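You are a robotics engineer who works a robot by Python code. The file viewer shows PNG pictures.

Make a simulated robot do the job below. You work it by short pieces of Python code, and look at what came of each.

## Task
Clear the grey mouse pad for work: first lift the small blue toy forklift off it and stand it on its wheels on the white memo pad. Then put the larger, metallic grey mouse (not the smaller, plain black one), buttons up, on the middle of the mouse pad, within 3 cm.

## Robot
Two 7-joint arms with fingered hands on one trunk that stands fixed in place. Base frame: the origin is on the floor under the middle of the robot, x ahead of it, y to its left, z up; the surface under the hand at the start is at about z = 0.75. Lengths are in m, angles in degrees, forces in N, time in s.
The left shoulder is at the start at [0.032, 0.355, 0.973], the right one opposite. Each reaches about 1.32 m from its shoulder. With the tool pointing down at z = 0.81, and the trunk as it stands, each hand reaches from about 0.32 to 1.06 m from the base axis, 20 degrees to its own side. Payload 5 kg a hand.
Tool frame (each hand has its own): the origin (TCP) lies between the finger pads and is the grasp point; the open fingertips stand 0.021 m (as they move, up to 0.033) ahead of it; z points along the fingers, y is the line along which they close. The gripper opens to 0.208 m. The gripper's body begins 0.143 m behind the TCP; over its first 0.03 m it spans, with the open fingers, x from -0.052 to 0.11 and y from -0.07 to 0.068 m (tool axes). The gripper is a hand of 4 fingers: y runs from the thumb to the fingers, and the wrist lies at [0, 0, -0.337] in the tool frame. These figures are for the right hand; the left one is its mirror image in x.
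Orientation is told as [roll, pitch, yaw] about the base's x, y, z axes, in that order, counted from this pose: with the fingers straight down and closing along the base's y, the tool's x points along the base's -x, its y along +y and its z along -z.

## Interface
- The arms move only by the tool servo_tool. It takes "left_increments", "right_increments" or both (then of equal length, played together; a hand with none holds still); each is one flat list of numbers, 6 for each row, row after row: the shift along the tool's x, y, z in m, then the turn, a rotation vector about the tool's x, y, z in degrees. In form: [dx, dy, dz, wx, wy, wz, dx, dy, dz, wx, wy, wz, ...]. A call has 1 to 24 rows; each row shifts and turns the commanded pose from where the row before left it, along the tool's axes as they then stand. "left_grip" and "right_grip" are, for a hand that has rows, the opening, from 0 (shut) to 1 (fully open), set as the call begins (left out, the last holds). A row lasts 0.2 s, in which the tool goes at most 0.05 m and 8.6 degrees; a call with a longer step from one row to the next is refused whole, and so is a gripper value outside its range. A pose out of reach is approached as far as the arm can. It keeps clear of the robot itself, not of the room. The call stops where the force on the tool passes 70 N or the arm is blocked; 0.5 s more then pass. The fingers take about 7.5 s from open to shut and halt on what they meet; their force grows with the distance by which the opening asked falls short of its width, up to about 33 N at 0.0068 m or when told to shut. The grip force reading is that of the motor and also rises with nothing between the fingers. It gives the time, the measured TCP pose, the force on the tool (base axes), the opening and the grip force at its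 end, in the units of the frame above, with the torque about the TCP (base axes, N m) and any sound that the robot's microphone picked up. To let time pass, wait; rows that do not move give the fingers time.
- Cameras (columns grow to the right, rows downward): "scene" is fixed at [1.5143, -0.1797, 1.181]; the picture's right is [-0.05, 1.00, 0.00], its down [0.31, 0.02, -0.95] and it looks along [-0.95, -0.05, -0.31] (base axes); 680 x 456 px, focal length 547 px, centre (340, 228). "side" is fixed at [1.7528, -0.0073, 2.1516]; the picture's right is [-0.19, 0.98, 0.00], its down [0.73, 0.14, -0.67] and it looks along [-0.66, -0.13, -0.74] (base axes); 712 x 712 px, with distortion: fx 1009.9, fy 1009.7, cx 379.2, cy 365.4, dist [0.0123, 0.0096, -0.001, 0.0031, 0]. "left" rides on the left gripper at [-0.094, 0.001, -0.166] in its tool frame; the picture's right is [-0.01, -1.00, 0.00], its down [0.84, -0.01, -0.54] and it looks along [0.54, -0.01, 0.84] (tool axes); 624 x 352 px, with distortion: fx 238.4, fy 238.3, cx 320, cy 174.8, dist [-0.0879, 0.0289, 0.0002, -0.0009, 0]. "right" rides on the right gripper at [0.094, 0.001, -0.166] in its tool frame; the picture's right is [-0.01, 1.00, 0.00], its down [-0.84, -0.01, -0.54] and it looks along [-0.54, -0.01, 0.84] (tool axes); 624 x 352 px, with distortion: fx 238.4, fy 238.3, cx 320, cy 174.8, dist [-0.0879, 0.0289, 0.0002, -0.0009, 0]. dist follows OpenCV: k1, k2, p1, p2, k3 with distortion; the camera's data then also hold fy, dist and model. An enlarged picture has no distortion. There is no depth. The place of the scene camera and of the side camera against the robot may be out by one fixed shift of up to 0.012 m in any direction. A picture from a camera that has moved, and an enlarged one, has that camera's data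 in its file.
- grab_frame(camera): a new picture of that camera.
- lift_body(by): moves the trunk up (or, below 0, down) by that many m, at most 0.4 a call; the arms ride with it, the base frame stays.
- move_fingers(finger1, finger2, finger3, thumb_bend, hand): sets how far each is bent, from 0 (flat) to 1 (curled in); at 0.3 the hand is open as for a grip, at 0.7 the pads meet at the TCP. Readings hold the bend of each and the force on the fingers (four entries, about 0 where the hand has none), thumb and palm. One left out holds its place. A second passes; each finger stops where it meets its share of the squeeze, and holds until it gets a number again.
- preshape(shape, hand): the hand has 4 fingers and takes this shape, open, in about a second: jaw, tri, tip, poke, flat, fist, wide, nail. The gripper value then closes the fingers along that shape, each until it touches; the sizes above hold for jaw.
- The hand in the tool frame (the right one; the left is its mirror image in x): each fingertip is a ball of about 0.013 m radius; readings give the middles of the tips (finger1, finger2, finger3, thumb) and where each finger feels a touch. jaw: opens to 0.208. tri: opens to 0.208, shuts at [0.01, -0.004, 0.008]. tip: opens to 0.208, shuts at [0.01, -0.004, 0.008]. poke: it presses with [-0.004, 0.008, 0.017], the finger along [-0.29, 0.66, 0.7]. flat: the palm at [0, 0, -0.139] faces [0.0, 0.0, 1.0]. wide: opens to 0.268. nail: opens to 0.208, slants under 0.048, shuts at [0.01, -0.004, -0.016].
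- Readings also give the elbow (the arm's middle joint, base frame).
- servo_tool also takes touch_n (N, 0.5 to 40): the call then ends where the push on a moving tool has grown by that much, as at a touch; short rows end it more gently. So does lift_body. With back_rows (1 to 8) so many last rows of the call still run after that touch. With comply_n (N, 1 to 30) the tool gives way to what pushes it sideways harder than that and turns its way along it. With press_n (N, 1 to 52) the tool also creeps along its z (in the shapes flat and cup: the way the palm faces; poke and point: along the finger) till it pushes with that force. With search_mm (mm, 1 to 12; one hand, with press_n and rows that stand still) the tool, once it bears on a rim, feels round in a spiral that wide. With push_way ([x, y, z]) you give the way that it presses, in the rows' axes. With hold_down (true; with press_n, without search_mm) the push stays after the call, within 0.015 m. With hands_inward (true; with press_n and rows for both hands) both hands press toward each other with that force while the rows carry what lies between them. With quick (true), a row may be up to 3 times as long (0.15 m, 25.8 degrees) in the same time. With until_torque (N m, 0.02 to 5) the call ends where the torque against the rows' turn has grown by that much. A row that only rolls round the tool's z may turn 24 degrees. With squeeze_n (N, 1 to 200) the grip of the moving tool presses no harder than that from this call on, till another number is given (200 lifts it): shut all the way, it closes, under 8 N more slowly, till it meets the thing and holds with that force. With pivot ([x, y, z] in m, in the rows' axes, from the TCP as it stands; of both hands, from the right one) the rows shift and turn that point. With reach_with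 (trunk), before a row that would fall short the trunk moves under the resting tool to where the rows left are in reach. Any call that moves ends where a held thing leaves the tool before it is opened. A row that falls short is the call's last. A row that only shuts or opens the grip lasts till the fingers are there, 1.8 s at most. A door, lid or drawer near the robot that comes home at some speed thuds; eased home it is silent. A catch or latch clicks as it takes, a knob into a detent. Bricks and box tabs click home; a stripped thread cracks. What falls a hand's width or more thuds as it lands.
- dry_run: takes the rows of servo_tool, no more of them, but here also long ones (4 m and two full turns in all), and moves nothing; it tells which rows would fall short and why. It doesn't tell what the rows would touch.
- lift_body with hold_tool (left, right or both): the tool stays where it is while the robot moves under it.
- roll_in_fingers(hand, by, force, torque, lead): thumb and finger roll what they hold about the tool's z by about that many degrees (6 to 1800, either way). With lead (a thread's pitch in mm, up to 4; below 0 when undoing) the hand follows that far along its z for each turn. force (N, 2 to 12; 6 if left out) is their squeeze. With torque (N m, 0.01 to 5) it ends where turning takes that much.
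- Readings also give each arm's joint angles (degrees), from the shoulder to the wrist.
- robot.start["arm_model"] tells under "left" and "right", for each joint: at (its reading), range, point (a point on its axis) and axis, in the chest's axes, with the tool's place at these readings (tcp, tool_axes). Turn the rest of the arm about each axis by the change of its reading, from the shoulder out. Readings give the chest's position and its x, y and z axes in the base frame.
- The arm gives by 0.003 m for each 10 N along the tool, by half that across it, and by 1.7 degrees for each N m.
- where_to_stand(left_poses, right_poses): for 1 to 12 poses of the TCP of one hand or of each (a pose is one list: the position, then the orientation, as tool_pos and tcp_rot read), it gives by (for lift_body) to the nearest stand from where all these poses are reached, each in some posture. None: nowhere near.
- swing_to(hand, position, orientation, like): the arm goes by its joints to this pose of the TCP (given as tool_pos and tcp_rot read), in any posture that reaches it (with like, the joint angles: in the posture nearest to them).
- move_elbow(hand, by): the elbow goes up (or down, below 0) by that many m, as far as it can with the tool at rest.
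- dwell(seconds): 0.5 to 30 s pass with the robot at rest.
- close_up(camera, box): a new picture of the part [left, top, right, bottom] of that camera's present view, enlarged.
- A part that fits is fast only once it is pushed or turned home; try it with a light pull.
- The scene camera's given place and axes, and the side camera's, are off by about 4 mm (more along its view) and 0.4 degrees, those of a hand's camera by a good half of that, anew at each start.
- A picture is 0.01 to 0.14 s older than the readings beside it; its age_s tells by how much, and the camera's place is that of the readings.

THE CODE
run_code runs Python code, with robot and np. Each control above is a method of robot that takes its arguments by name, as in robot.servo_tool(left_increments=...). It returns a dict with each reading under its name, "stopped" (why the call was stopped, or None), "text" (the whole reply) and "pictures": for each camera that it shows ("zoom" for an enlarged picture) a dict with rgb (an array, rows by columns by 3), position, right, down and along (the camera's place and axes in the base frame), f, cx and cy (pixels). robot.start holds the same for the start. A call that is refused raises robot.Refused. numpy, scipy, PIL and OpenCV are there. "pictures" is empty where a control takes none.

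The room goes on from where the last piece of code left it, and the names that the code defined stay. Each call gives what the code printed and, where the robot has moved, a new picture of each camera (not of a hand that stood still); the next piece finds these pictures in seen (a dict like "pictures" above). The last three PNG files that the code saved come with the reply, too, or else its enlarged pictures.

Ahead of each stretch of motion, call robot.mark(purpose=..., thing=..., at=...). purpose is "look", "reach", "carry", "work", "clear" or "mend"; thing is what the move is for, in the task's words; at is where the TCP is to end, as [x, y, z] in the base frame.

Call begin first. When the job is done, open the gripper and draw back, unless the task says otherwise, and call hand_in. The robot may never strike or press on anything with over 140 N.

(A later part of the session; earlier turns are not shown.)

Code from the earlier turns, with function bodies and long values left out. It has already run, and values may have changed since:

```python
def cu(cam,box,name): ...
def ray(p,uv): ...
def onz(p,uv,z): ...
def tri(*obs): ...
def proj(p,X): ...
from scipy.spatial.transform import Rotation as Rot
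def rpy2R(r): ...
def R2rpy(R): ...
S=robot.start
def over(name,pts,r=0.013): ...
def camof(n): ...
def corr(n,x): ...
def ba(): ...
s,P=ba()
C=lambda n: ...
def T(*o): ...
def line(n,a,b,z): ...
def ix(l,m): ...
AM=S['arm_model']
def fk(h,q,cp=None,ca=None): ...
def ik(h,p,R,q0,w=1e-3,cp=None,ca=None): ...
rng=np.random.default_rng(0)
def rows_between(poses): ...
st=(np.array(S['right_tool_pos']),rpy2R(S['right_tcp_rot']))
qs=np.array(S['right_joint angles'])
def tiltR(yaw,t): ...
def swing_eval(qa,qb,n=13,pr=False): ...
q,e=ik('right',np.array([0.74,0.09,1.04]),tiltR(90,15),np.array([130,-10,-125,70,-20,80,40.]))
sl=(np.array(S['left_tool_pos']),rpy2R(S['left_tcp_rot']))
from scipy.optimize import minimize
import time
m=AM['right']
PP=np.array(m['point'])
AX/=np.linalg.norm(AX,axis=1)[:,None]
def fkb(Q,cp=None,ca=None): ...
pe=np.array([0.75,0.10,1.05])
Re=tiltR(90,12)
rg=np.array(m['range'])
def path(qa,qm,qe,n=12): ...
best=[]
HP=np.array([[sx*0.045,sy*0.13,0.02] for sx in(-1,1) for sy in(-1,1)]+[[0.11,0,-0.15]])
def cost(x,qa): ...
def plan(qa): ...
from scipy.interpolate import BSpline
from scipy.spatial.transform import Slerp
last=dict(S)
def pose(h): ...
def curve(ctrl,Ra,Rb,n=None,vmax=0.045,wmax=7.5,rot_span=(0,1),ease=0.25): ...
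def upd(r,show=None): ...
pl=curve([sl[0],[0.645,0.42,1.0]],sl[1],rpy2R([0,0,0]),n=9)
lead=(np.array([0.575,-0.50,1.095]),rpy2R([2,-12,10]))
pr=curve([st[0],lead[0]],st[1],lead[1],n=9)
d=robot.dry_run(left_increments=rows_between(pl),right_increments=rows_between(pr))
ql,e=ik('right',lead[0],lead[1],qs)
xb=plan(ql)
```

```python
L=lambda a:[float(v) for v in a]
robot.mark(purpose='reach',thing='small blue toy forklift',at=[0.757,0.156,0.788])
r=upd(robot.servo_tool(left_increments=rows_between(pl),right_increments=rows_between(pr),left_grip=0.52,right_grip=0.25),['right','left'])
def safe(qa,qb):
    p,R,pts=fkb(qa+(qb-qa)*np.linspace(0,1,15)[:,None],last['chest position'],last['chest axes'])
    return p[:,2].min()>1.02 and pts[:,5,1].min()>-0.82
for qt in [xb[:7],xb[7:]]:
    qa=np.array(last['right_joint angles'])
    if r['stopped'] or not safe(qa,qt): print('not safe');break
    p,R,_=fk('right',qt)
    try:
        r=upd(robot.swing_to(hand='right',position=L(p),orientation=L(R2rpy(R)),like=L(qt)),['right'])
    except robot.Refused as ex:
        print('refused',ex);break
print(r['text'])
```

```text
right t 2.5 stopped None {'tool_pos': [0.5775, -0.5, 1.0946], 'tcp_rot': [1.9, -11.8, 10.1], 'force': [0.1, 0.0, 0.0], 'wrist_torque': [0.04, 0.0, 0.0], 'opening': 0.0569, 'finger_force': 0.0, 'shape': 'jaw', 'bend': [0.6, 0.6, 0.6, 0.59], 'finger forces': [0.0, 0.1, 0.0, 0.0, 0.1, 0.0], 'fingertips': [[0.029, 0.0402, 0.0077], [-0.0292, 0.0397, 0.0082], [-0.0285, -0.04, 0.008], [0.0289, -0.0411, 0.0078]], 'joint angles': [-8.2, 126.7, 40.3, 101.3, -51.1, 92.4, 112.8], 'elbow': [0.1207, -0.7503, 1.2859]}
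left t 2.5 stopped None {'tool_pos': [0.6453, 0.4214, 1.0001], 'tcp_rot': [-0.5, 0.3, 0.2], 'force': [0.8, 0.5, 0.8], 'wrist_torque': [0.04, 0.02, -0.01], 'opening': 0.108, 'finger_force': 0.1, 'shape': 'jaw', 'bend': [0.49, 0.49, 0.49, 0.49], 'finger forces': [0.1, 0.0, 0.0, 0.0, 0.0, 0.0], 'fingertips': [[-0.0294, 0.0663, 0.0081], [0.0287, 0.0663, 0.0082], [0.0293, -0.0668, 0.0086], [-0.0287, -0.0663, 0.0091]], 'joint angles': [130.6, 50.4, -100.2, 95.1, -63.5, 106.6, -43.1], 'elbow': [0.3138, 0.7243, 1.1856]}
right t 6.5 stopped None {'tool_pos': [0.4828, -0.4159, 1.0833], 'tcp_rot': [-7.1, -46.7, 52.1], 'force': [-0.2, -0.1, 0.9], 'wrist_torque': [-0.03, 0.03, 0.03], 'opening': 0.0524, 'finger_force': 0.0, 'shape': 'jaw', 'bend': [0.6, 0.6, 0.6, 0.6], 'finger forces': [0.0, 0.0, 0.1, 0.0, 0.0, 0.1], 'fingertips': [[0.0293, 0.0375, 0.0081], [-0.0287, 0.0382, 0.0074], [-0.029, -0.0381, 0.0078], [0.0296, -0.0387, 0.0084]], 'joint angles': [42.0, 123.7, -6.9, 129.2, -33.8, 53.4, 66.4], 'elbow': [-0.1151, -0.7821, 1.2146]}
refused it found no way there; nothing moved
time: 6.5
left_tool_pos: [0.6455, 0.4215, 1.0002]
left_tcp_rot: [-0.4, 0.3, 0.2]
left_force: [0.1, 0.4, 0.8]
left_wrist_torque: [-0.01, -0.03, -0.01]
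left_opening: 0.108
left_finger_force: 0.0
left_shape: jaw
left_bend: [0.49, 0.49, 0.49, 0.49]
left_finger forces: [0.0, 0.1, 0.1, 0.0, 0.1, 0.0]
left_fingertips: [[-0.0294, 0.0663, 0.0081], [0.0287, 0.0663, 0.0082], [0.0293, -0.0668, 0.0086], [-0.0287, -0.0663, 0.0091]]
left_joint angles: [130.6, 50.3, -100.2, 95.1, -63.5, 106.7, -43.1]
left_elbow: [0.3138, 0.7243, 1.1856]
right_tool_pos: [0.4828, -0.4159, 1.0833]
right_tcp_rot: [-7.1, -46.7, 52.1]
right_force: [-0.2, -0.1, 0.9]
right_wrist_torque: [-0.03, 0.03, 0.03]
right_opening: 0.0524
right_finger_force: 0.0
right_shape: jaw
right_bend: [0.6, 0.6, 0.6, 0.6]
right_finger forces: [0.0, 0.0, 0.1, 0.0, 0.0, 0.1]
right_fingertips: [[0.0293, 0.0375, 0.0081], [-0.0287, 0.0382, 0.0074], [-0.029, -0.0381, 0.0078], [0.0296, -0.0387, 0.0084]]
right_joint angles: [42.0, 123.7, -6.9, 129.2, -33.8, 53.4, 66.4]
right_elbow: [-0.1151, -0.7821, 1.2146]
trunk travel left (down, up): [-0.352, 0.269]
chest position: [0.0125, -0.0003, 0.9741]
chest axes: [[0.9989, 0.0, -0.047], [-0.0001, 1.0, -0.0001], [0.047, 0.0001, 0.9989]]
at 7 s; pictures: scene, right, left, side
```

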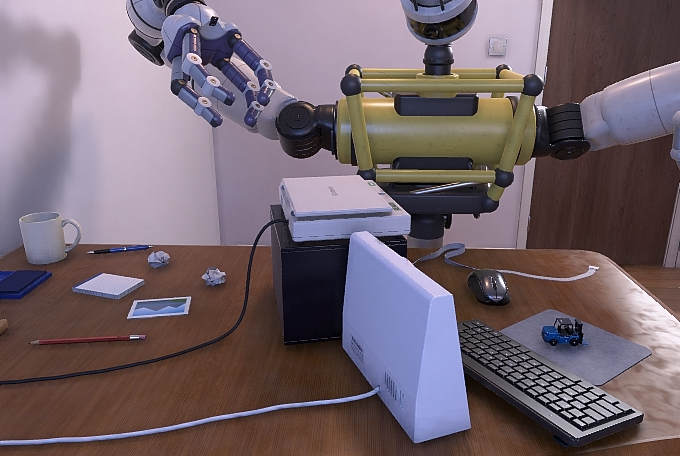

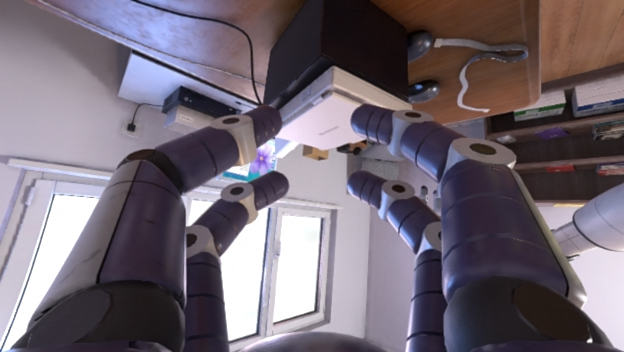

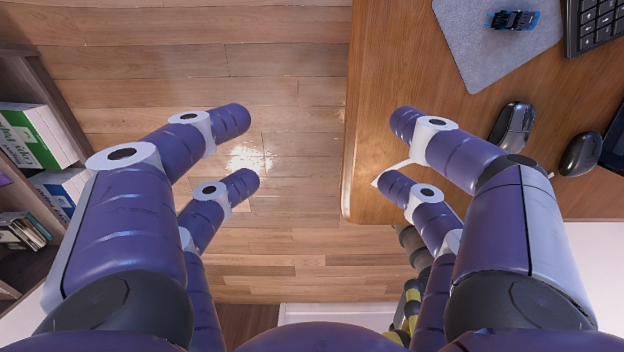

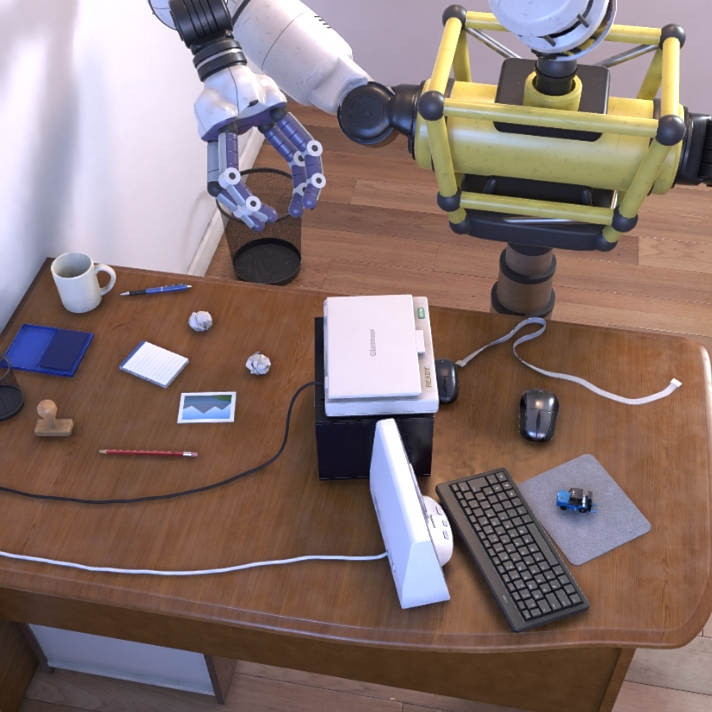

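```python
p,R,pts=fk('right',last['right_joint angles'],last['chest position'],last['chest axes']);print(pts)
cu('scene',[90,0,330,160],'sc_elb');print(proj(C('sc_elb'),pts))
cu('side',[0,0,330,330],'si_wall');print(proj(C('si_wall'),pts))
cu('scene',[0,100,260,274],'sc_wall');
```

```text
[[ 0.033 -0.269  0.973]
 [ 0.033 -0.356  0.973]
 [-0.021 -0.483  1.039]
 [-0.116 -0.782  1.213]
 [ 0.024 -0.736  1.261]
 [ 0.301 -0.585  1.311]
 [ 0.331 -0.557  1.274]]
sc_elb (456, 680, 3) {'position': array([ 1.514, -0.18 ,  1.181]), 'right': array([-0.049,  0.999,  0.   ]), 'down': array([ 0.305,  0.015, -0.952]), 'along': array([-0.951, -0.047, -0.306]), 'f': 1549.3, 'cx': 708.3, 'cy': 646.0, 'age_s': 0.053}
[[683.334 373.169]
 [593.192 372.717]
 [469.043 297.344]
 [185.84  113.213]
 [173.926  53.908]
 [229.847 -40.796]
 [258.006  10.521]]
si_wall (712, 712, 3) {'position': array([ 1.753, -0.007,  2.152]), 'right': array([-0.188,  0.982,  0.   ]), 'down': array([ 0.727,  0.139, -0.672]), 'along': array([-0.66 , -0.126, -0.741]), 'f': 2175.4, 'cx': 818.0, 'cy': 786.6, 'age_s': 0.048}
[[ 887.787  258.952]
 [ 797.418  249.324]
 [ 675.974  144.084]
 [ 377.845 -106.64 ]
 [ 368.257  -83.84 ]
 [ 430.907   37.746]
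 [ 459.745  105.744]]
sc_wall (456, 680, 3) {'position': array([ 1.514, -0.18 ,  1.181]), 'right': array([-0.049,  0.999,  0.   ]), 'down': array([ 0.305,  0.015, -0.952]), 'along': array([-0.951, -0.047, -0.306]), 'f': 1430.2, 'cx': 889.2, 'cy': 335.2, 'age_s': 0.053}
at 7 s; pictures: sc_elb.png, si_wall.png, sc_wall.png
```

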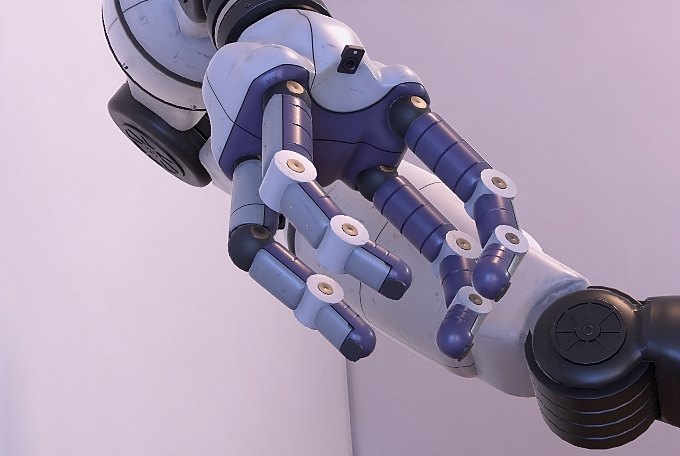

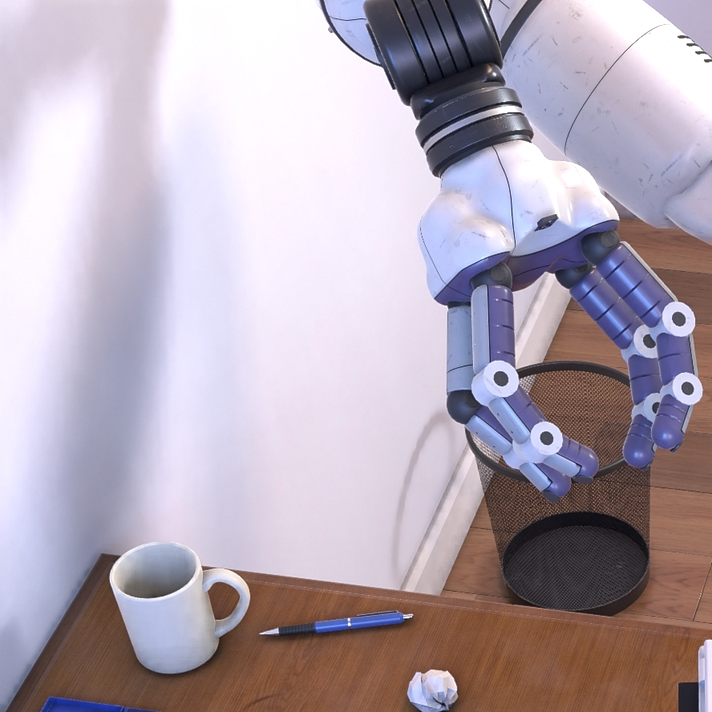

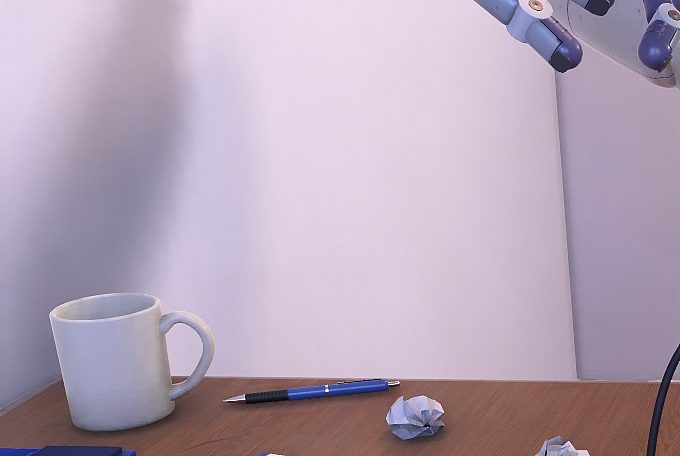

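```python
print([onz(C('si_wall'),u,0.0) for u in [(440,594),(571,297)]],[onz(C('si_wall'),u,0.08) for u in [(401,585),(545,275)]],onz(C('si_wall'),(101,553),0.75),onz(C('si_wall'),(5,712),0.75))
qa=np.array(last['right_joint angles'])
print(swing_eval(qa,xb[7:],13,True))
for q3 in [-60,-75,-90,-105,-120,-140]:
    q,e=ik('right',pe,Re,np.array([130,0,q3,53,-150-q3,90,50.]));print(q.round(),round(e,4),swing_eval(qa,q))
p0,R0_=pose('right')
print(robot.dry_run(right_increments=rows_between([(p0,R0_),(pe,Re)]))['text'])
print(robot.dry_run(right_increments=rows_between(curve([p0,pe],R0_,Re)))['text'])
```

```text
[array([-0.436, -0.988,  0.   ]), array([-1.183, -0.993,  0.   ])] [array([-0.362, -1.011,  0.08 ]), array([-1.125, -1.014,  0.08 ])] [ 0.332 -0.986  0.75 ] [ 0.55  -0.985  0.75 ]
[ 0.482 -0.417  1.082] z [ 0.54   0.495 -0.681] elb [-0.117 -0.781  1.212] wr [ 0.3   -0.583  1.311]
[ 0.513 -0.459  1.104] z [ 0.555  0.594 -0.582] elb [-0.084 -0.826  1.135] wr [ 0.326 -0.659  1.3  ]
[ 0.551 -0.486  1.107] z [ 0.537  0.682 -0.497] elb [-0.03  -0.854  1.064] wr [ 0.369 -0.716  1.274]
[ 0.595 -0.492  1.098] z [ 0.487  0.759 -0.432] elb [ 0.04  -0.864  1.006] wr [ 0.431 -0.748  1.244]
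[ 0.644 -0.471  1.084] z [ 0.408  0.824 -0.394] elb [ 0.122 -0.857  0.966] wr [ 0.507 -0.748  1.217]
[ 0.693 -0.424  1.07 ] z [ 0.308  0.869 -0.387] elb [ 0.209 -0.833  0.946] wr [ 0.589 -0.717  1.2  ]
[ 0.734 -0.355  1.059] z [ 0.195  0.889 -0.415] elb [ 0.294 -0.792  0.947] wr [ 0.668 -0.655  1.199]
[ 0.764 -0.272  1.052] z [ 0.081  0.875 -0.477] elb [ 0.37  -0.736  0.968] wr [ 0.736 -0.567  1.213]
[ 0.779 -0.182  1.047] z [-0.018  0.821 -0.57 ] elb [ 0.433 -0.668  1.005] wr [ 0.785 -0.459  1.24 ]
[ 0.782 -0.095  1.044] z [-0.086  0.724 -0.685] elb [ 0.477 -0.589  1.055] wr [ 0.811 -0.339  1.275]
[ 0.776 -0.017  1.042] z [-0.11   0.584 -0.804] elb [ 0.5   -0.503  1.111] wr [ 0.813 -0.214  1.313]
[0.764 0.048 1.043] z [-0.081  0.409 -0.909] elb [ 0.5   -0.413  1.167] wr [ 0.791 -0.089  1.349]
[0.75 0.1  1.05] z [ 0.001  0.209 -0.978] elb [ 0.479 -0.321  1.217] wr [0.749 0.029 1.38 ]
(np.float64(0.19600157309590402), np.float64(0.008197972567054457))
[112.  -2. -68.  53. -80. 108.  62.] 0.0 (np.float64(0.22261163393812156), np.float64(0.005925017702726576))
[118.   0. -81.  53. -68. 101.  60.] 0.0 (np.float64(0.20556240470840487), np.float64(0.006895360596029132))
[124.   0. -93.  53. -56.  96.  57.] 0.0 (np.float64(0.1879819037807241), np.float64(0.010319374266249737))
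[ 130.   -1. -106.   53.  -44.   91.   53.] 0.0 (np.float64(0.1719189831796682), np.float64(0.016815202136021945))
[ 135.   -3. -118.   53.  -32.   87.   48.] 0.0 (np.float64(0.15645132375656928), np.float64(0.02707058844113397))
[ 141.   -7. -133.   53.  -15.   84.   40.] 0.0 (np.float64(0.13196388519323432), np.float64(0.0474764995229473))
right hand would fall short: row 1 (row 1: joint 2 at its end (1 is at the shoulder); short by 0.199 m and 18.0 degrees; another posture of the arm reaches the last pose; with reach_with the robot looks for a place from which the rows are in reach)
right fingertips at the last pose, as now bent (base frame): [[0.709, 0.073, 1.036], [0.709, 0.129, 1.048], [0.785, 0.13, 1.048], [0.786, 0.073, 1.036]]
right hand would fall short: row 11, 12, 13, 14, 15, 16, 17 (row 11: joint 2 at its end (1 is at the shoulder); short by 0.017 m and 2.0 degrees; another posture of the arm reaches the last pose; with reach_with the robot looks for a place from which the rows are in reach)
right fingertips at the last pose, as now bent (base frame): [[0.709, 0.072, 1.036], [0.709, 0.129, 1.048], [0.785, 0.129, 1.048], [0.786, 0.073, 1.036]]
at 7 s; pictures: scene, side
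```

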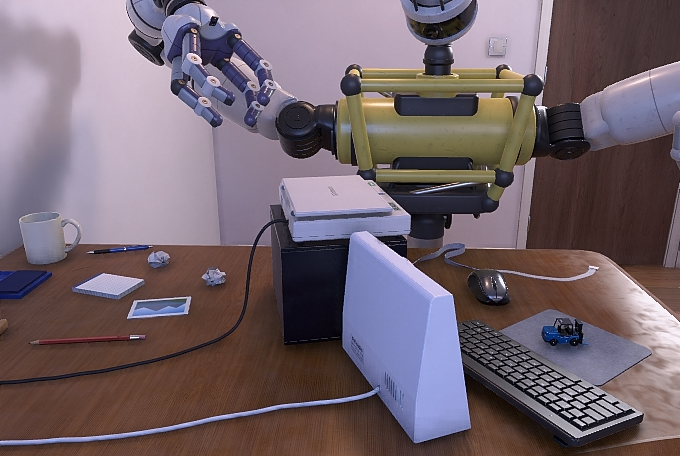

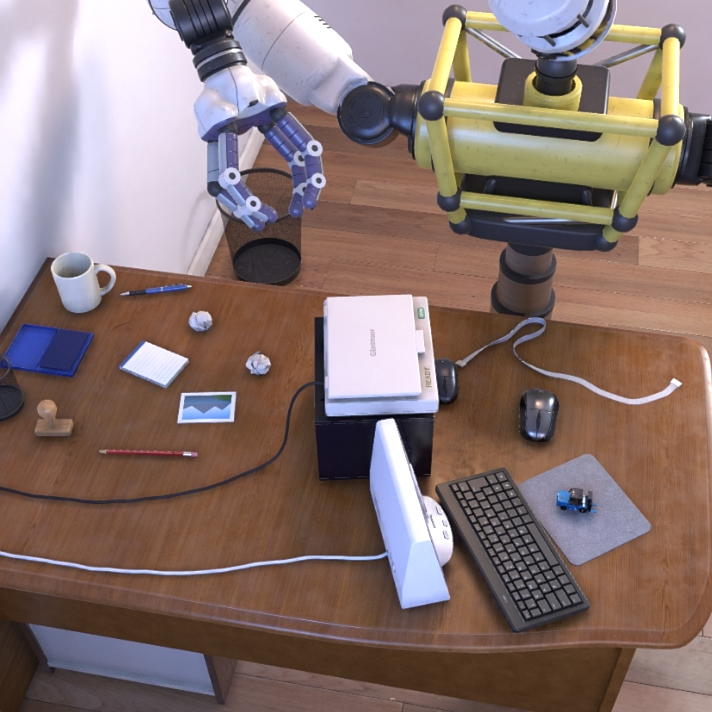

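```python
robot.mark(purpose='reach',thing='small blue toy forklift',at=[0.757,0.156,0.788])
done=False
for pt,t in [([0.75,0.10,1.05],12),([0.72,0.08,1.05],15),([0.70,0.05,1.06],20),([0.68,0.03,1.07],22)]:
    for q3 in [-112,-122,-100]:
        Rt=tiltR(90,t)
        q,e=ik('right',np.array(pt),Rt,np.array([130,0,q3,60,-150-q3,90,50.]))
        ev=swing_eval(qa,q);print(pt,q.round(),ev,safe(qa,q))
        if not safe(qa,q): continue
        try:
            r=upd(robot.swing_to(hand='right',position=pt,orientation=L(R2rpy(Rt)),like=L(q)),['right']);done=True;break
        except robot.Refused as ex: print('refused',ex)
    if done:break
```

```text
[0.75, 0.1, 1.05] [ 132.   -1. -111.   53.  -39.   89.   51.] (np.float64(0.1649911376171781), np.float64(0.0210963410705427)) True
refused it found no way there; nothing moved
[0.75, 0.1, 1.05] [ 136.   -3. -119.   53.  -30.   87.   47.] (np.float64(0.15420457665020054), np.float64(0.0287517798580188)) True
refused it found no way there; nothing moved
[0.75, 0.1, 1.05] [ 128.   -0. -102.   53.  -48.   93.   54.] (np.float64(0.1765831249392961), np.float64(0.014262830408151794)) True
refused it found no way there; nothing moved
[0.72, 0.08, 1.05] [ 134.    5. -110.   64.  -38.   84.   54.] (np.float64(0.13875375948730637), np.float64(0.0073976845405865355)) True
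refused it found no way there; nothing moved
[0.72, 0.08, 1.05] [ 138.    3. -118.   64.  -30.   81.   50.] (np.float64(0.12880263727312538), np.float64(0.012109578131755505)) True
refused it found no way there; nothing moved
[0.72, 0.08, 1.05] [ 129.    7. -101.   64.  -47.   88.   58.] (np.float64(0.14892715447234042), np.float64(0.00343041331101146)) True
refused it found no way there; nothing moved
[0.7, 0.05, 1.06] [ 135.   13. -109.   73.  -37.   79.   55.] (np.float64(0.12065164230749174), np.float64(0.0012569099043913123)) True
refused it found no way there; nothing moved
[0.7, 0.05, 1.06] [ 140.   11. -117.   73.  -30.   76.   50.] (np.float64(0.11180870314306116), np.float64(0.005199310315848749)) True
refused it found no way there; nothing moved
[0.7, 0.05, 1.06] [129.  14. -99.  73. -46.  83.  59.] (np.float64(0.1293679287935535), np.float64(0.0)) True
refused it found no way there; nothing moved
[0.68, 0.03, 1.07] [ 136.   17. -108.   78.  -37.   78.   56.] (np.float64(0.10893755274950821), np.float64(0.0)) True
refused it found no way there; nothing moved
[0.68, 0.03, 1.07] [ 141.   15. -116.   78.  -29.   75.   51.] (np.float64(0.10099629817506013), np.float64(0.002548279502672335)) True
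refused it found no way there; nothing moved
[0.68, 0.03, 1.07] [130.  18. -98.  78. -45.  82.  61.] (np.float64(0.11702441849874914), np.float64(0.0)) True
refused it found no way there; nothing moved
at 7 s; pictures: scene, side
```

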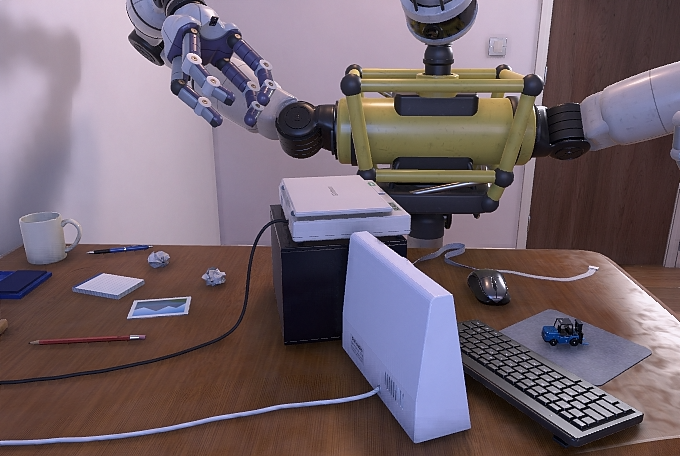

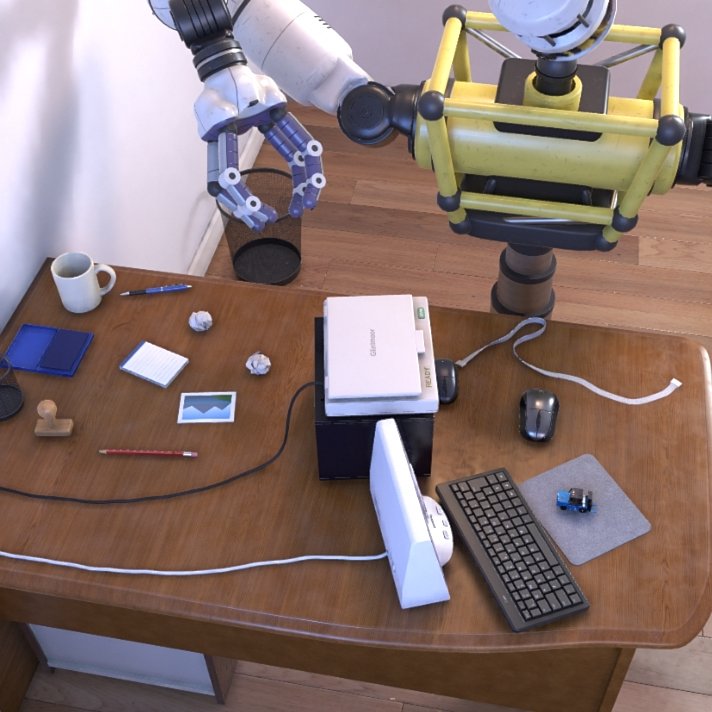

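```python
p0,R0_=pose('right')
def jac(q):
    Q=np.r_[[q],q+np.eye(7)*0.01];p,R,pts=fkb(Q)
    return np.r_[(p[1:]-p[0]).T,Rot.from_matrix(R[1:]@R[0].T).as_rotvec().T]/0.01,(pts[1:,3]-pts[0,3]).T/0.01
q=qa.copy();pq,Rq,_=fk('right',q);prev=None
for i in range(200):
    J,Je=jac(q);n=np.linalg.svd(J)[2][-1]
    if (prev is None and (Je@n)[2]>0) or (prev is not None and n@prev<0): n=-n
    prev=n;q=q+n*1.5
    a,B,pts=fk('right',q);q=q+np.linalg.pinv(J)@np.r_[pq-a,Rot.from_matrix(Rq@B.T).as_rotvec()]
    if i%8==0: print(q.round(),pts[3])
t0=time.time()
for v,rp in [([0.55,-0.5,1.0],[0,-35,60]),([0.55,-0.55,0.92],[0,-20,60]),([0.585,-0.66,0.85],[0,0,60]),([0.6,-0.49,1.1],R2rpy(fk('right',qa+(xb[7:]-qa)*0.25)[1])),([0.45,-0.6,0.9],[0,0,60])]:
    d=robot.dry_run(right_increments=rows_between([(p0,R0_),(np.array(v),rpy2R(rp)),(np.array([0.7,-0.4,1.05]),tiltR(90,20)),(pe,Re)]));print(v,d['text'].split('\n')[0],time.time()-t0)
print(d.keys())
```

```text
[ 42. 123.  -7. 129. -35.  54.  67.] [-0.114 -0.784  1.208]
[ 43. 117.  -4. 129. -41.  58.  74.] [-0.088 -0.811  1.169]
[ 44. 110.  -1. 129. -46.  63.  80.] [-0.057 -0.833  1.129]
[ 44. 103.   3. 129. -51.  68.  85.] [-0.02  -0.85   1.088]
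[ 40.  98.  10. 129. -55.  73.  89.] [ 0.014 -0.859  1.055]
[ 33.  95.  18. 129. -57.  76.  90.] [ 0.034 -0.861  1.038]
[ 25.  93.  27. 129. -58.  77.  91.] [ 0.043 -0.862  1.03 ]
[ 17.  93.  36. 129. -58.  78.  92.] [ 0.049 -0.862  1.025]
[  9.  92.  45. 129. -58.  78.  92.] [ 0.052 -0.863  1.022]
[  0.  92.  53. 129. -59.  79.  92.] [ 0.055 -0.863  1.02 ]
[ -8.  92.  62. 129. -59.  79.  93.] [ 0.057 -0.863  1.018]
[-16.  92.  70. 129. -59.  79.  93.] [ 0.059 -0.863  1.017]
[-25.  92.  79. 129. -59.  80.  93.] [ 0.061 -0.863  1.015]
[-33.  92.  87. 129. -59.  80.  93.] [ 0.063 -0.863  1.014]
[-42.  92.  96. 129. -59.  80.  93.] [ 0.064 -0.863  1.013]
[-50.  92. 104. 129. -59.  80.  93.] [ 0.066 -0.863  1.011]
[-58.  92. 113. 129. -60.  81.  93.] [ 0.068 -0.863  1.01 ]
[-67.  92. 122. 129. -60.  81.  94.] [ 0.07  -0.863  1.008]
[-75.  92. 130. 129. -60.  81.  94.] [ 0.072 -0.863  1.007]
[-84.  92. 139. 129. -60.  82.  94.] [ 0.075 -0.863  1.004]
[-92.  93. 147. 129. -60.  82.  94.] [ 0.08  -0.862  1.001]
[-100.   94.  156.  129.  -61.   83.   95.] [ 0.086 -0.862  0.996]
[-108.   96.  165.  129.  -62.   85.   96.] [ 0.099 -0.861  0.986]
[-114.  100.  173.  129.  -64.   89.   98.] [ 0.128 -0.856  0.966]
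[-116.  106.  179.  129.  -66.   95.  101.] [ 0.175 -0.843  0.937]
[0.55, -0.5, 1.0] right hand would fall short: row 3 (row 3: joint 2 at its end (1 is at the shoulder); short by 0.291 m and 4.0 degrees; another posture of the arm reaches the last pose; with reach_with the robot looks for a place from which the rows are in reach) 0.7564918994903564
[0.55, -0.55, 0.92] right hand would fall short: row 3 (row 3: joint 2 at its end (1 is at the shoulder); short by 0.29 m and 4.0 degrees; another posture of the arm reaches the last pose; with reach_with the robot looks for a place from which the rows are in reach) 1.5401785373687744
[0.585, -0.66, 0.85] right hand would fall short: row 3 (row 3: joint 2 at its end (1 is at the shoulder); short by 0.291 m and 4.0 degrees; another posture of the arm reaches the last pose; with reach_with the robot looks for a place from which the rows are in reach) 2.5937554836273193
[0.6, -0.49, 1.1] right hand would fall short: row 3 (row 3: joint 2 at its end (1 is at the shoulder); short by 0.29 m and 4.0 degrees; another posture of the arm reaches the last pose; with reach_with the robot looks for a place from which the rows are in reach) 3.410912275314331
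[0.45, -0.6, 0.9] right hand would fall short: row 3 (row 3: joint 2 at its end (1 is at the shoulder); short by 0.293 m and 4.0 degrees; another posture of the arm reaches the last pose; with reach_with the robot looks for a place from which the rows are in reach) 4.455628156661987
dict_keys(['stopped', 'text', 'right hand would fall short', 'right fingertips at the last pose, as now bent (base frame)', 'pictures'])
at 7 s; pictures: scene, side
```

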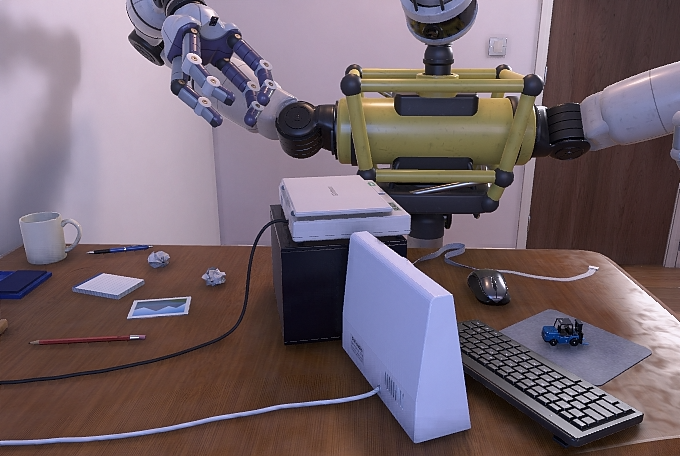

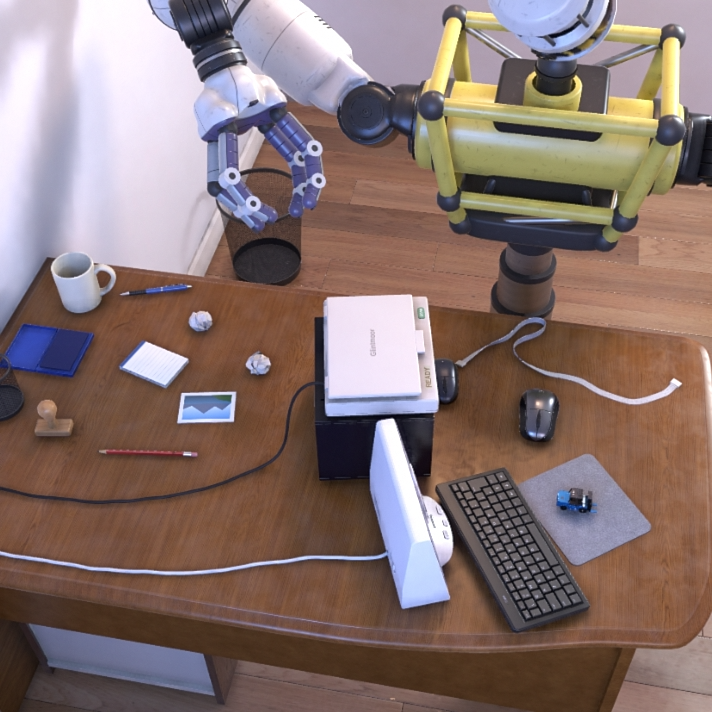

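```python
def fkj(Q):
    cp=np.array(last['chest position']); ca=np.array(last['chest axes']).T
    n=len(Q);R=np.tile(np.eye(3),(n,1,1));t=np.zeros((n,3));pts=[];ax=[]
    for i in range(7):
        pts.append(R@PP[i]+t);ax.append(R@AX[i])
        M=Rot.from_rotvec(np.radians(Q[:,i]-m['at'][i])[:,None]*AX[i]).as_matrix()
        t=np.einsum('nij,nj->ni',R,PP[i]-M@PP[i])+t;R=R@M
    p=(R@np.array(m['tcp'])+t)@ca.T+cp;pts=np.stack(pts,1)@ca.T+cp;ax=np.stack(ax,1)@ca.T
    J=np.concatenate([np.cross(ax,p[:,None]-pts),ax],2).transpose(0,2,1)
    return p,ca@R@np.array(m['tool_axes']).T,pts,J
rv_e=Rot.from_matrix(Re@R0_.T).as_rotvec()
def target(V,u):
    # cubic Bezier offsets, V: n x 12
    b1,b2=3*u*(1-u)**2,3*u*u*(1-u)
    p=p0+(pe-p0)*u+b1*V[:,:3]+b2*V[:,6:9]
    R=Rot.from_rotvec(rv_e*u+b1*V[:,3:6]+b2*V[:,9:12]).as_matrix()@R0_
    return p,R
def sim(V,N=60,log=False):
    n=len(V);Q=np.tile(qa,(n,1));c=np.zeros(n);pp,Rp=target(V,0.)
    for k in range(1,N+1):
        pt,Rt=target(V,k/N)
        p,R,pts,J=fkj(Q)
        e=np.c_[pt-p,Rot.from_matrix(Rt@R.transpose(0,2,1)).as_rotvec()]
        dq=np.degrees(np.einsum('nji,nj->ni',J,np.linalg.solve(J@J.transpose(0,2,1)+1e-4*np.eye(6),e[...,None])[...,0]))
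        Q=Q+dq
        c+=np.linalg.norm(pt-pp,axis=1)+0.2*Rot.from_matrix(Rt@Rp.transpose(0,2,1)).magnitude();pp,Rp=pt,Rt
        c+=0.01*(np.maximum(0,Q-rg[:,1]+5)+np.maximum(0,rg[:,0]+5-Q)).sum(1)
        c+=2*np.maximum(0,1.04-pt[:,2])+2*np.maximum(0,-0.82-pts[:,5,1])+2*np.maximum(0,0.95-pts[:,3,2])+2*np.maximum(0,1.12-pts[:,5,2])
        if log and k%4==0: print(pt[0],Rt[0][:,2],Q[0].round(),pts[0,3],pts[0,5])
    return c+2*(Q[:,1]>60),Q
mu=np.zeros(12);cov=np.diag(np.array([.2,.3,.15,.8,.8,.8]*2)**2)
t0=time.time()
for it in range(30):
    V=rng.multivariate_normal(mu,cov,500);c,Q=sim(V);el=V[np.argsort(c)[:50]]
    cov=0.4*cov+0.6*((el-mu).T@(el-mu)/50);mu=el.mean(0)
    if it%5==0: print(it,c.min(),(Q[:,1]<60).mean(),time.time()-t0)
print(mu,sim(mu[None],log=True))
```

```text
0 1.166273472735291 0.056 0.17678523063659668
5 0.9705653926594603 0.91 1.067049503326416
10 0.9003709838217588 0.982 1.9280095100402832
15 0.8871643452115371 1.0 2.7881617546081543
20 0.8837637033797681 1.0 3.6275148391723633
25 0.8828615422464897 1.0 4.500290870666504
[ 0.483 -0.415  1.083] [ 0.54   0.615 -0.575] [ 52. 116. -16. 130. -34.  53.  58.] [-0.107 -0.812  1.155] [ 0.3   -0.612  1.285]
[ 0.483 -0.415  1.083] [ 0.512  0.698 -0.5  ] [ 60. 112. -26. 129. -32.  53.  49.] [-0.096 -0.833  1.103] [ 0.308 -0.644  1.256]
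[ 0.483 -0.414  1.083] [ 0.473  0.753 -0.458] [ 64. 109. -31. 127. -29.  54.  42.] [-0.085 -0.842  1.076] [ 0.32  -0.664  1.239]
[ 0.484 -0.412  1.083] [ 0.432  0.783 -0.447] [ 65. 107. -32. 126. -28.  57.  38.] [-0.069 -0.848  1.063] [ 0.335 -0.675  1.234]
[ 0.487 -0.407  1.083] [ 0.392  0.795 -0.464] [ 64. 103. -29. 124. -30.  60.  38.] [-0.046 -0.854  1.052] [ 0.35  -0.676  1.237]
[ 0.492 -0.398  1.084] [ 0.356  0.788 -0.502] [ 61.  98. -23. 123. -35.  64.  42.] [-0.008 -0.861  1.037] [ 0.367 -0.668  1.249]
[ 0.499 -0.383  1.083] [ 0.321  0.766 -0.558] [ 61.  85. -16. 121. -46.  75.  54.] [ 0.068 -0.865  0.993] [ 0.385 -0.648  1.266]
[ 0.511 -0.361  1.083] [ 0.286  0.727 -0.624] [ 72.  74. -20. 120. -54.  85.  63.] [ 0.171 -0.847  0.952] [ 0.408 -0.616  1.288]
[ 0.526 -0.331  1.082] [ 0.25   0.674 -0.695] [ 81.  65. -27. 118. -59.  92.  69.] [ 0.249 -0.818  0.954] [ 0.434 -0.571  1.31 ]
[ 0.547 -0.291  1.079] [ 0.212  0.608 -0.765] [ 88.  56. -33. 115. -63.  98.  74.] [ 0.318 -0.779  0.972] [ 0.466 -0.512  1.332]
[ 0.573 -0.24   1.076] [ 0.17   0.532 -0.829] [ 93.  47. -40. 111. -67. 102.  78.] [ 0.382 -0.728  0.999] [ 0.505 -0.439  1.352]
[ 0.606 -0.177  1.072] [ 0.126  0.449 -0.885] [ 98.  37. -47. 104. -71. 106.  79.] [ 0.437 -0.662  1.03 ] [ 0.55  -0.352  1.367]
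[ 0.646 -0.1    1.066] [ 0.082  0.364 -0.928] [102.  26. -53.  94. -75. 108.  78.] [ 0.483 -0.58   1.062] [ 0.603 -0.25   1.377]
[ 0.694 -0.008  1.059] [ 0.039  0.282 -0.959] [105.  14. -59.  79. -79. 110.  74.] [ 0.514 -0.477  1.094] [ 0.663 -0.134  1.381]
[0.75 0.1  1.05] [-0.     0.208 -0.978] [110.  -2. -64.  54. -84. 110.  63.] [ 0.519 -0.345  1.13 ] [ 0.73  -0.005  1.38 ]
[-0.084 -0.162  0.006  0.663 -0.751  0.466 -0.215 -0.412  0.038  0.134 -0.118  0.059] (array([0.883]), array([[110.048,  -2.134, -63.873,  53.802, -83.913, 109.984,  62.676]]))
at 7 s; pictures: none, as the robot has not moved
```

```python
def bez_poses(v,N=24):
    us=np.linspace(0,1,300);PR=[target(v[None],u) for u in us]
    p=np.array([a[0] for a,b in PR]);R=Rot.from_matrix(np.array([b[0] for a,b in PR]))
    w=np.hypot(np.linalg.norm(np.diff(p,axis=0),axis=1)/0.048,np.degrees((R[:-1].inv()*R[1:]).magnitude())/7)
    s=np.r_[0,np.cumsum(w)]
    uu=np.interp(np.linspace(0,s[-1],N+1),s,us)
    return [(target(v[None],u)[0][0],target(v[None],u)[1][0]) for u in uu],s[-1]
for sc in [1,0.9,1.1,1.25,1.5]:
    ps,s_=bez_poses(mu*sc)
    print(sc,round(s_,1),sim((mu*sc)[None])[1].round(),robot.dry_run(right_increments=rows_between(ps))['text'].split('\n')[0][:170])
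```

```text
1 19.3 [[110.  -2. -64.  54. -84. 110.  63.]] every row is in reach
0.9 18.4 [[109.  -3. -61.  54. -87. 112.  63.]] every row is in reach
1.1 20.3 [[111.  -2. -65.  54. -83. 109.  63.]] every row is in reach
1.25 21.8 [[112.  -1. -67.  54. -81. 108.  63.]] every row is in reach
1.5 24.6 [[113.  -1. -70.  54. -78. 107.  62.]] every row is in reach
at 7 s; pictures: scene, side
```

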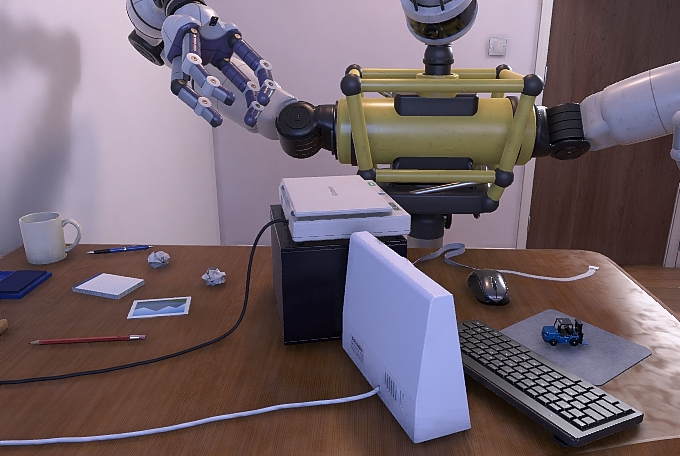

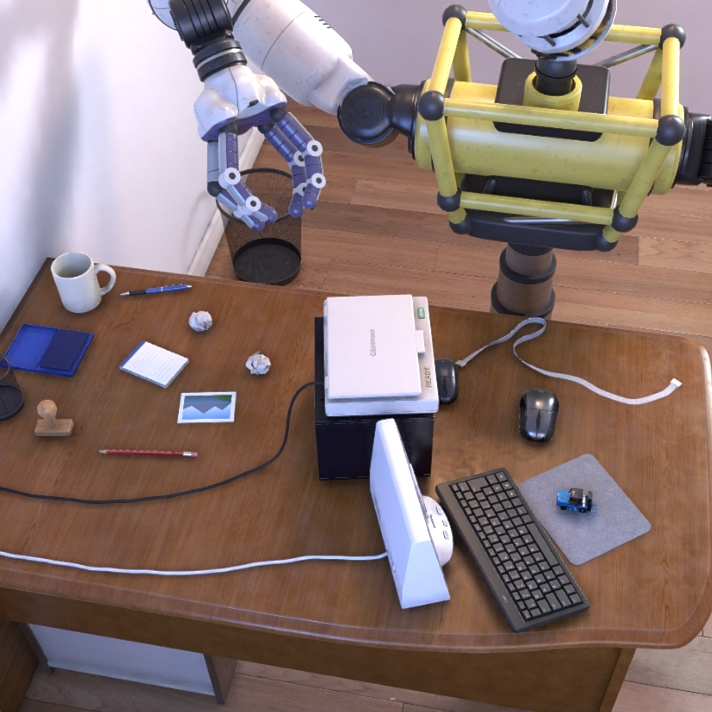

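```python
def simpath(q,poses,sub=3):
    Q=np.array(q,float)[None];out=[Q[0]]
    for (pa,Ra),(pb,Rb) in zip(poses[:-1],poses[1:]):
        for j in range(1,sub+1):
            pt=pa+(pb-pa)*j/sub;Rt=Rot.from_rotvec(Rot.from_matrix(Rb@Ra.T).as_rotvec()*j/sub).as_matrix()@Ra
            p,R,pts,J=fkj(Q)
            e=np.r_[pt-p[0],Rot.from_matrix(Rt@R[0].T).as_rotvec()]
            Q=Q+np.degrees(J[0].T@np.linalg.solve(J[0]@J[0].T+1e-4*np.eye(6),e))
        out.append(Q[0])
    return np.array(out)
def clear(Q):
    p,R,pts,J=fkj(np.atleast_2d(Q));u=np.linspace(0,1,20)[None,:,None]
    X_=np.concatenate([pts[:,1:2]+(pts[:,3:4]-pts[:,1:2])*u,pts[:,3:4]+(pts[:,5:6]-pts[:,3:4])*u],1)
    lo=np.array([0.5,-0.35,0.7]);hi=np.array([1.0,-0.09,0.962])
    return np.linalg.norm(np.maximum(0,np.maximum(lo-X_,X_-hi)),axis=2).min(1)-0.085
ps,_=bez_poses(mu*1.05)
for t in [12,6]:
    dn=curve([pe,[0.757,0.156,0.98],[0.757,0.156,0.788]],Re,tiltR(90,t))
    Q=simpath(qa,ps+dn[1:]);print(clear(Q));print(Q[-1].round(),fkj(Q[-1:])[2][0,3])
```

```text
[ 0.38   0.378  0.377  0.375  0.375  0.375  0.373  0.366  0.354  0.335  0.311  0.286  0.262  0.238  0.215  0.193  0.173  0.154  0.129  0.106  0.086
  0.072  0.066  0.07   0.081  0.076  0.06   0.038  0.015 -0.008 -0.031 -0.05  -0.058]
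[ 93.  -1. -72.  67. -92.  95.  67.] [ 0.542 -0.314  0.99 ]
[ 0.38   0.378  0.377  0.375  0.375  0.375  0.373  0.366  0.354  0.335  0.311  0.286  0.262  0.238  0.215  0.193  0.173  0.154  0.129  0.106  0.086
  0.072  0.066  0.07   0.081  0.077  0.063  0.044  0.024  0.003 -0.017 -0.034 -0.041]
[ 96.  -4. -75.  62. -92.  99.  66.] [ 0.537 -0.28   1.008]
at 7 s; pictures: none, as the robot has not moved
```

```python
def bez_poses(v,N=24):
    us=np.linspace(0,1,300);PR=[target(v[None],u) for u in us]
    p=np.array([a[0] for a,b in PR]);R=Rot.from_matrix(np.array([b[0] for a,b in PR]))
    w=np.hypot(np.linalg.norm(np.diff(p,axis=0),axis=1)/0.048,np.degrees((R[:-1].inv()*R[1:]).magnitude())/7)
    s=np.r_[0,np.cumsum(w)]
    sp=np.ones(N);sp[0]=0.5;sp[-1]=0.4;sp[-2]=0.8;cs=np.r_[0,np.cumsum(sp)]/sp.sum()
    uu=np.interp(cs*s[-1],s,us)
    return [(target(v[None],u)[0][0],target(v[None],u)[1][0]) for u in uu]
ps=bez_poses(mu*1.05);rows=rows_between(ps)
print(np.linalg.norm(np.array(rows).reshape(-1,6)[:,:3],axis=1).max())
d=robot.dry_run(right_increments=rows);print(d['text'])
if d['text'].startswith('every'):
    robot.mark(purpose='reach',thing='small blue toy forklift',at=[0.757,0.156,0.788])
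    r=upd(robot.servo_tool(right_increments=rows));print(r['text'])
```

```text
0.040214986098167434
every row is in reach
right fingertips at the last pose, as now bent (base frame): [[0.709, 0.073, 1.036], [0.709, 0.129, 1.048], [0.785, 0.13, 1.048], [0.786, 0.073, 1.036]]
time: 12.1
left_tool_pos: [0.6456, 0.4211, 1.0]
left_tcp_rot: [0.0, 0.1, 0.3]
left_force: [-0.3, 0.2, -0.3]
left_wrist_torque: [0.01, 0.02, -0.02]
left_opening: 0.108
left_finger_force: 0.0
left_shape: jaw
left_bend: [0.49, 0.49, 0.49, 0.49]
left_finger forces: [0.1, 0.0, 0.0, 0.0, 0.1, 0.0]
left_fingertips: [[-0.0294, 0.0663, 0.0081], [0.0287, 0.0663, 0.0082], [0.0293, -0.0668, 0.0086], [-0.0287, -0.0663, 0.0091]]
left_joint angles: [130.7, 50.2, -100.3, 95.3, -63.9, 106.7, -43.0]
left_elbow: [0.3138, 0.7243, 1.1856]
right_tool_pos: [0.7452, 0.0995, 1.0484]
right_tcp_rot: [0.4, -11.9, 90.1]
right_force: [0.3, 0.0, 0.0]
right_wrist_torque: [-0.08, -0.11, 0.01]
right_opening: 0.0525
right_finger_force: 0.1
right_shape: jaw
right_bend: [0.6, 0.6, 0.6, 0.6]
right_finger forces: [0.0, 0.1, 0.0, 0.1, 0.0, 0.1]
right_fingertips: [[0.0293, 0.0375, 0.0081], [-0.0287, 0.0382, 0.0074], [-0.029, -0.0381, 0.0078], [0.0296, -0.0387, 0.0084]]
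right_joint angles: [115.1, -0.3, -75.2, 53.6, -72.7, 104.4, 61.3]
right_elbow: [0.5, -0.3156, 1.1782]
right joints allow a turn about the tool's z of: [110.0, -230.0]
trunk travel left (down, up): [-0.352, 0.269]
chest position: [0.0126, -0.0004, 0.9741]
chest axes: [[0.9989, -0.0001, -0.047], [0.0001, 1.0, 0.0001], [0.047, -0.0001, 0.9989]]
at 12 s; pictures: scene, right, side
```

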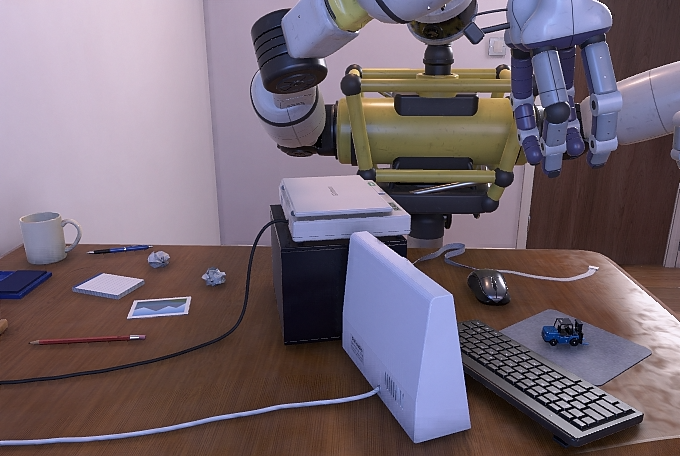

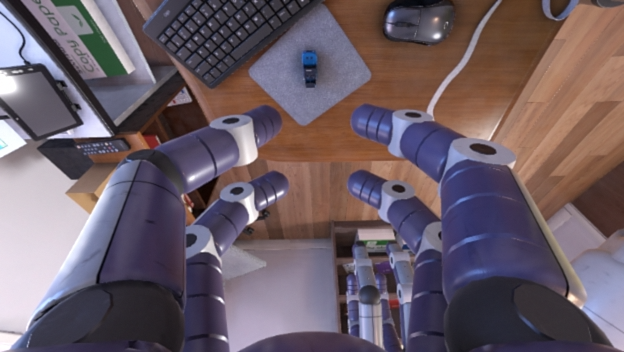

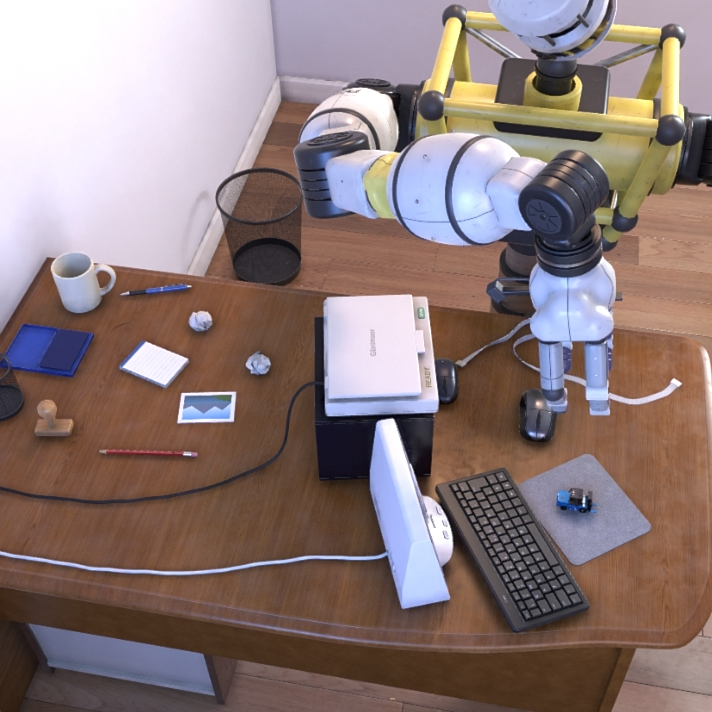

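```python
cu('right',[270,42,350,92],'r_f1')
print({n:proj(C('r_f1'),P[n])[0].round() for n in ['roof0','roof1','roof2','roof3','vent','mast0','mast2','ft0','ft1']})
qn=np.array(last['right_joint angles']);p1,R1=pose('right')
dn=curve([p1,[0.757,0.156,0.98],[0.757,0.156,0.788]],R1,tiltR(90,10))
for q3 in [-75,-95,-110,-120]:
    q,e=ik('right',p1,R1,qn+(q3-qn[2])*np.array([-0.4,0,1,0,-1,0.4,0.25]))
    Q=simpath(q,dn);print(q.round(),fkj(Q[:1])[2][0,3],clear(Q)[-1],Q[-1].round(),fkj(Q[-1:])[2][0,3])
```

```text
r_f1 (350, 624, 3) {'position': array([ 0.745, -0.026,  1.19 ]), 'right': array([-1.   ,  0.011,  0.01 ]), 'down': array([0.014, 0.713, 0.702]), 'along': array([ 0.001,  0.702, -0.713]), 'f': 1572.3, 'cx': 379.2, 'cy': 902.2, 'age_s': 0.032}
{'roof0': array([348., 181.]), 'roof1': array([348., 254.]), 'roof2': array([273., 256.]), 'roof3': array([270., 182.]), 'vent': array([306., 105.]), 'mast0': array([343., 287.]), 'mast2': array([284., 315.]), 'ft0': array([288., 307.]), 'ft1': array([347., 306.])}
[115.  -0. -75.  54. -73. 105.  61.] [ 0.5   -0.317  1.176] -0.00782519579072681 [100.  -1. -84.  65. -82.  90.  67.] [ 0.537 -0.313  1.045]
[125.   1. -95.  54. -54.  95.  57.] [ 0.467 -0.323  1.24 ] 0.07340395211904503 [ 112.   -1. -103.   65.  -62.   78.   63.] [ 0.515 -0.308  1.134]
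[ 132.   -1. -110.   54.  -40.   90.   51.] [ 0.437 -0.312  1.282] 0.10495421355571043 [ 120.   -4. -117.   65.  -47.   70.   57.] [ 0.489 -0.284  1.191]
[ 136.   -3. -119.   54.  -30.   87.   47.] [ 0.416 -0.297  1.306] 0.11828237919757216 [ 125.   -7. -126.   65.  -36.   66.   52.] [ 0.469 -0.262  1.222]
at 12 s; pictures: r_f1.png
```

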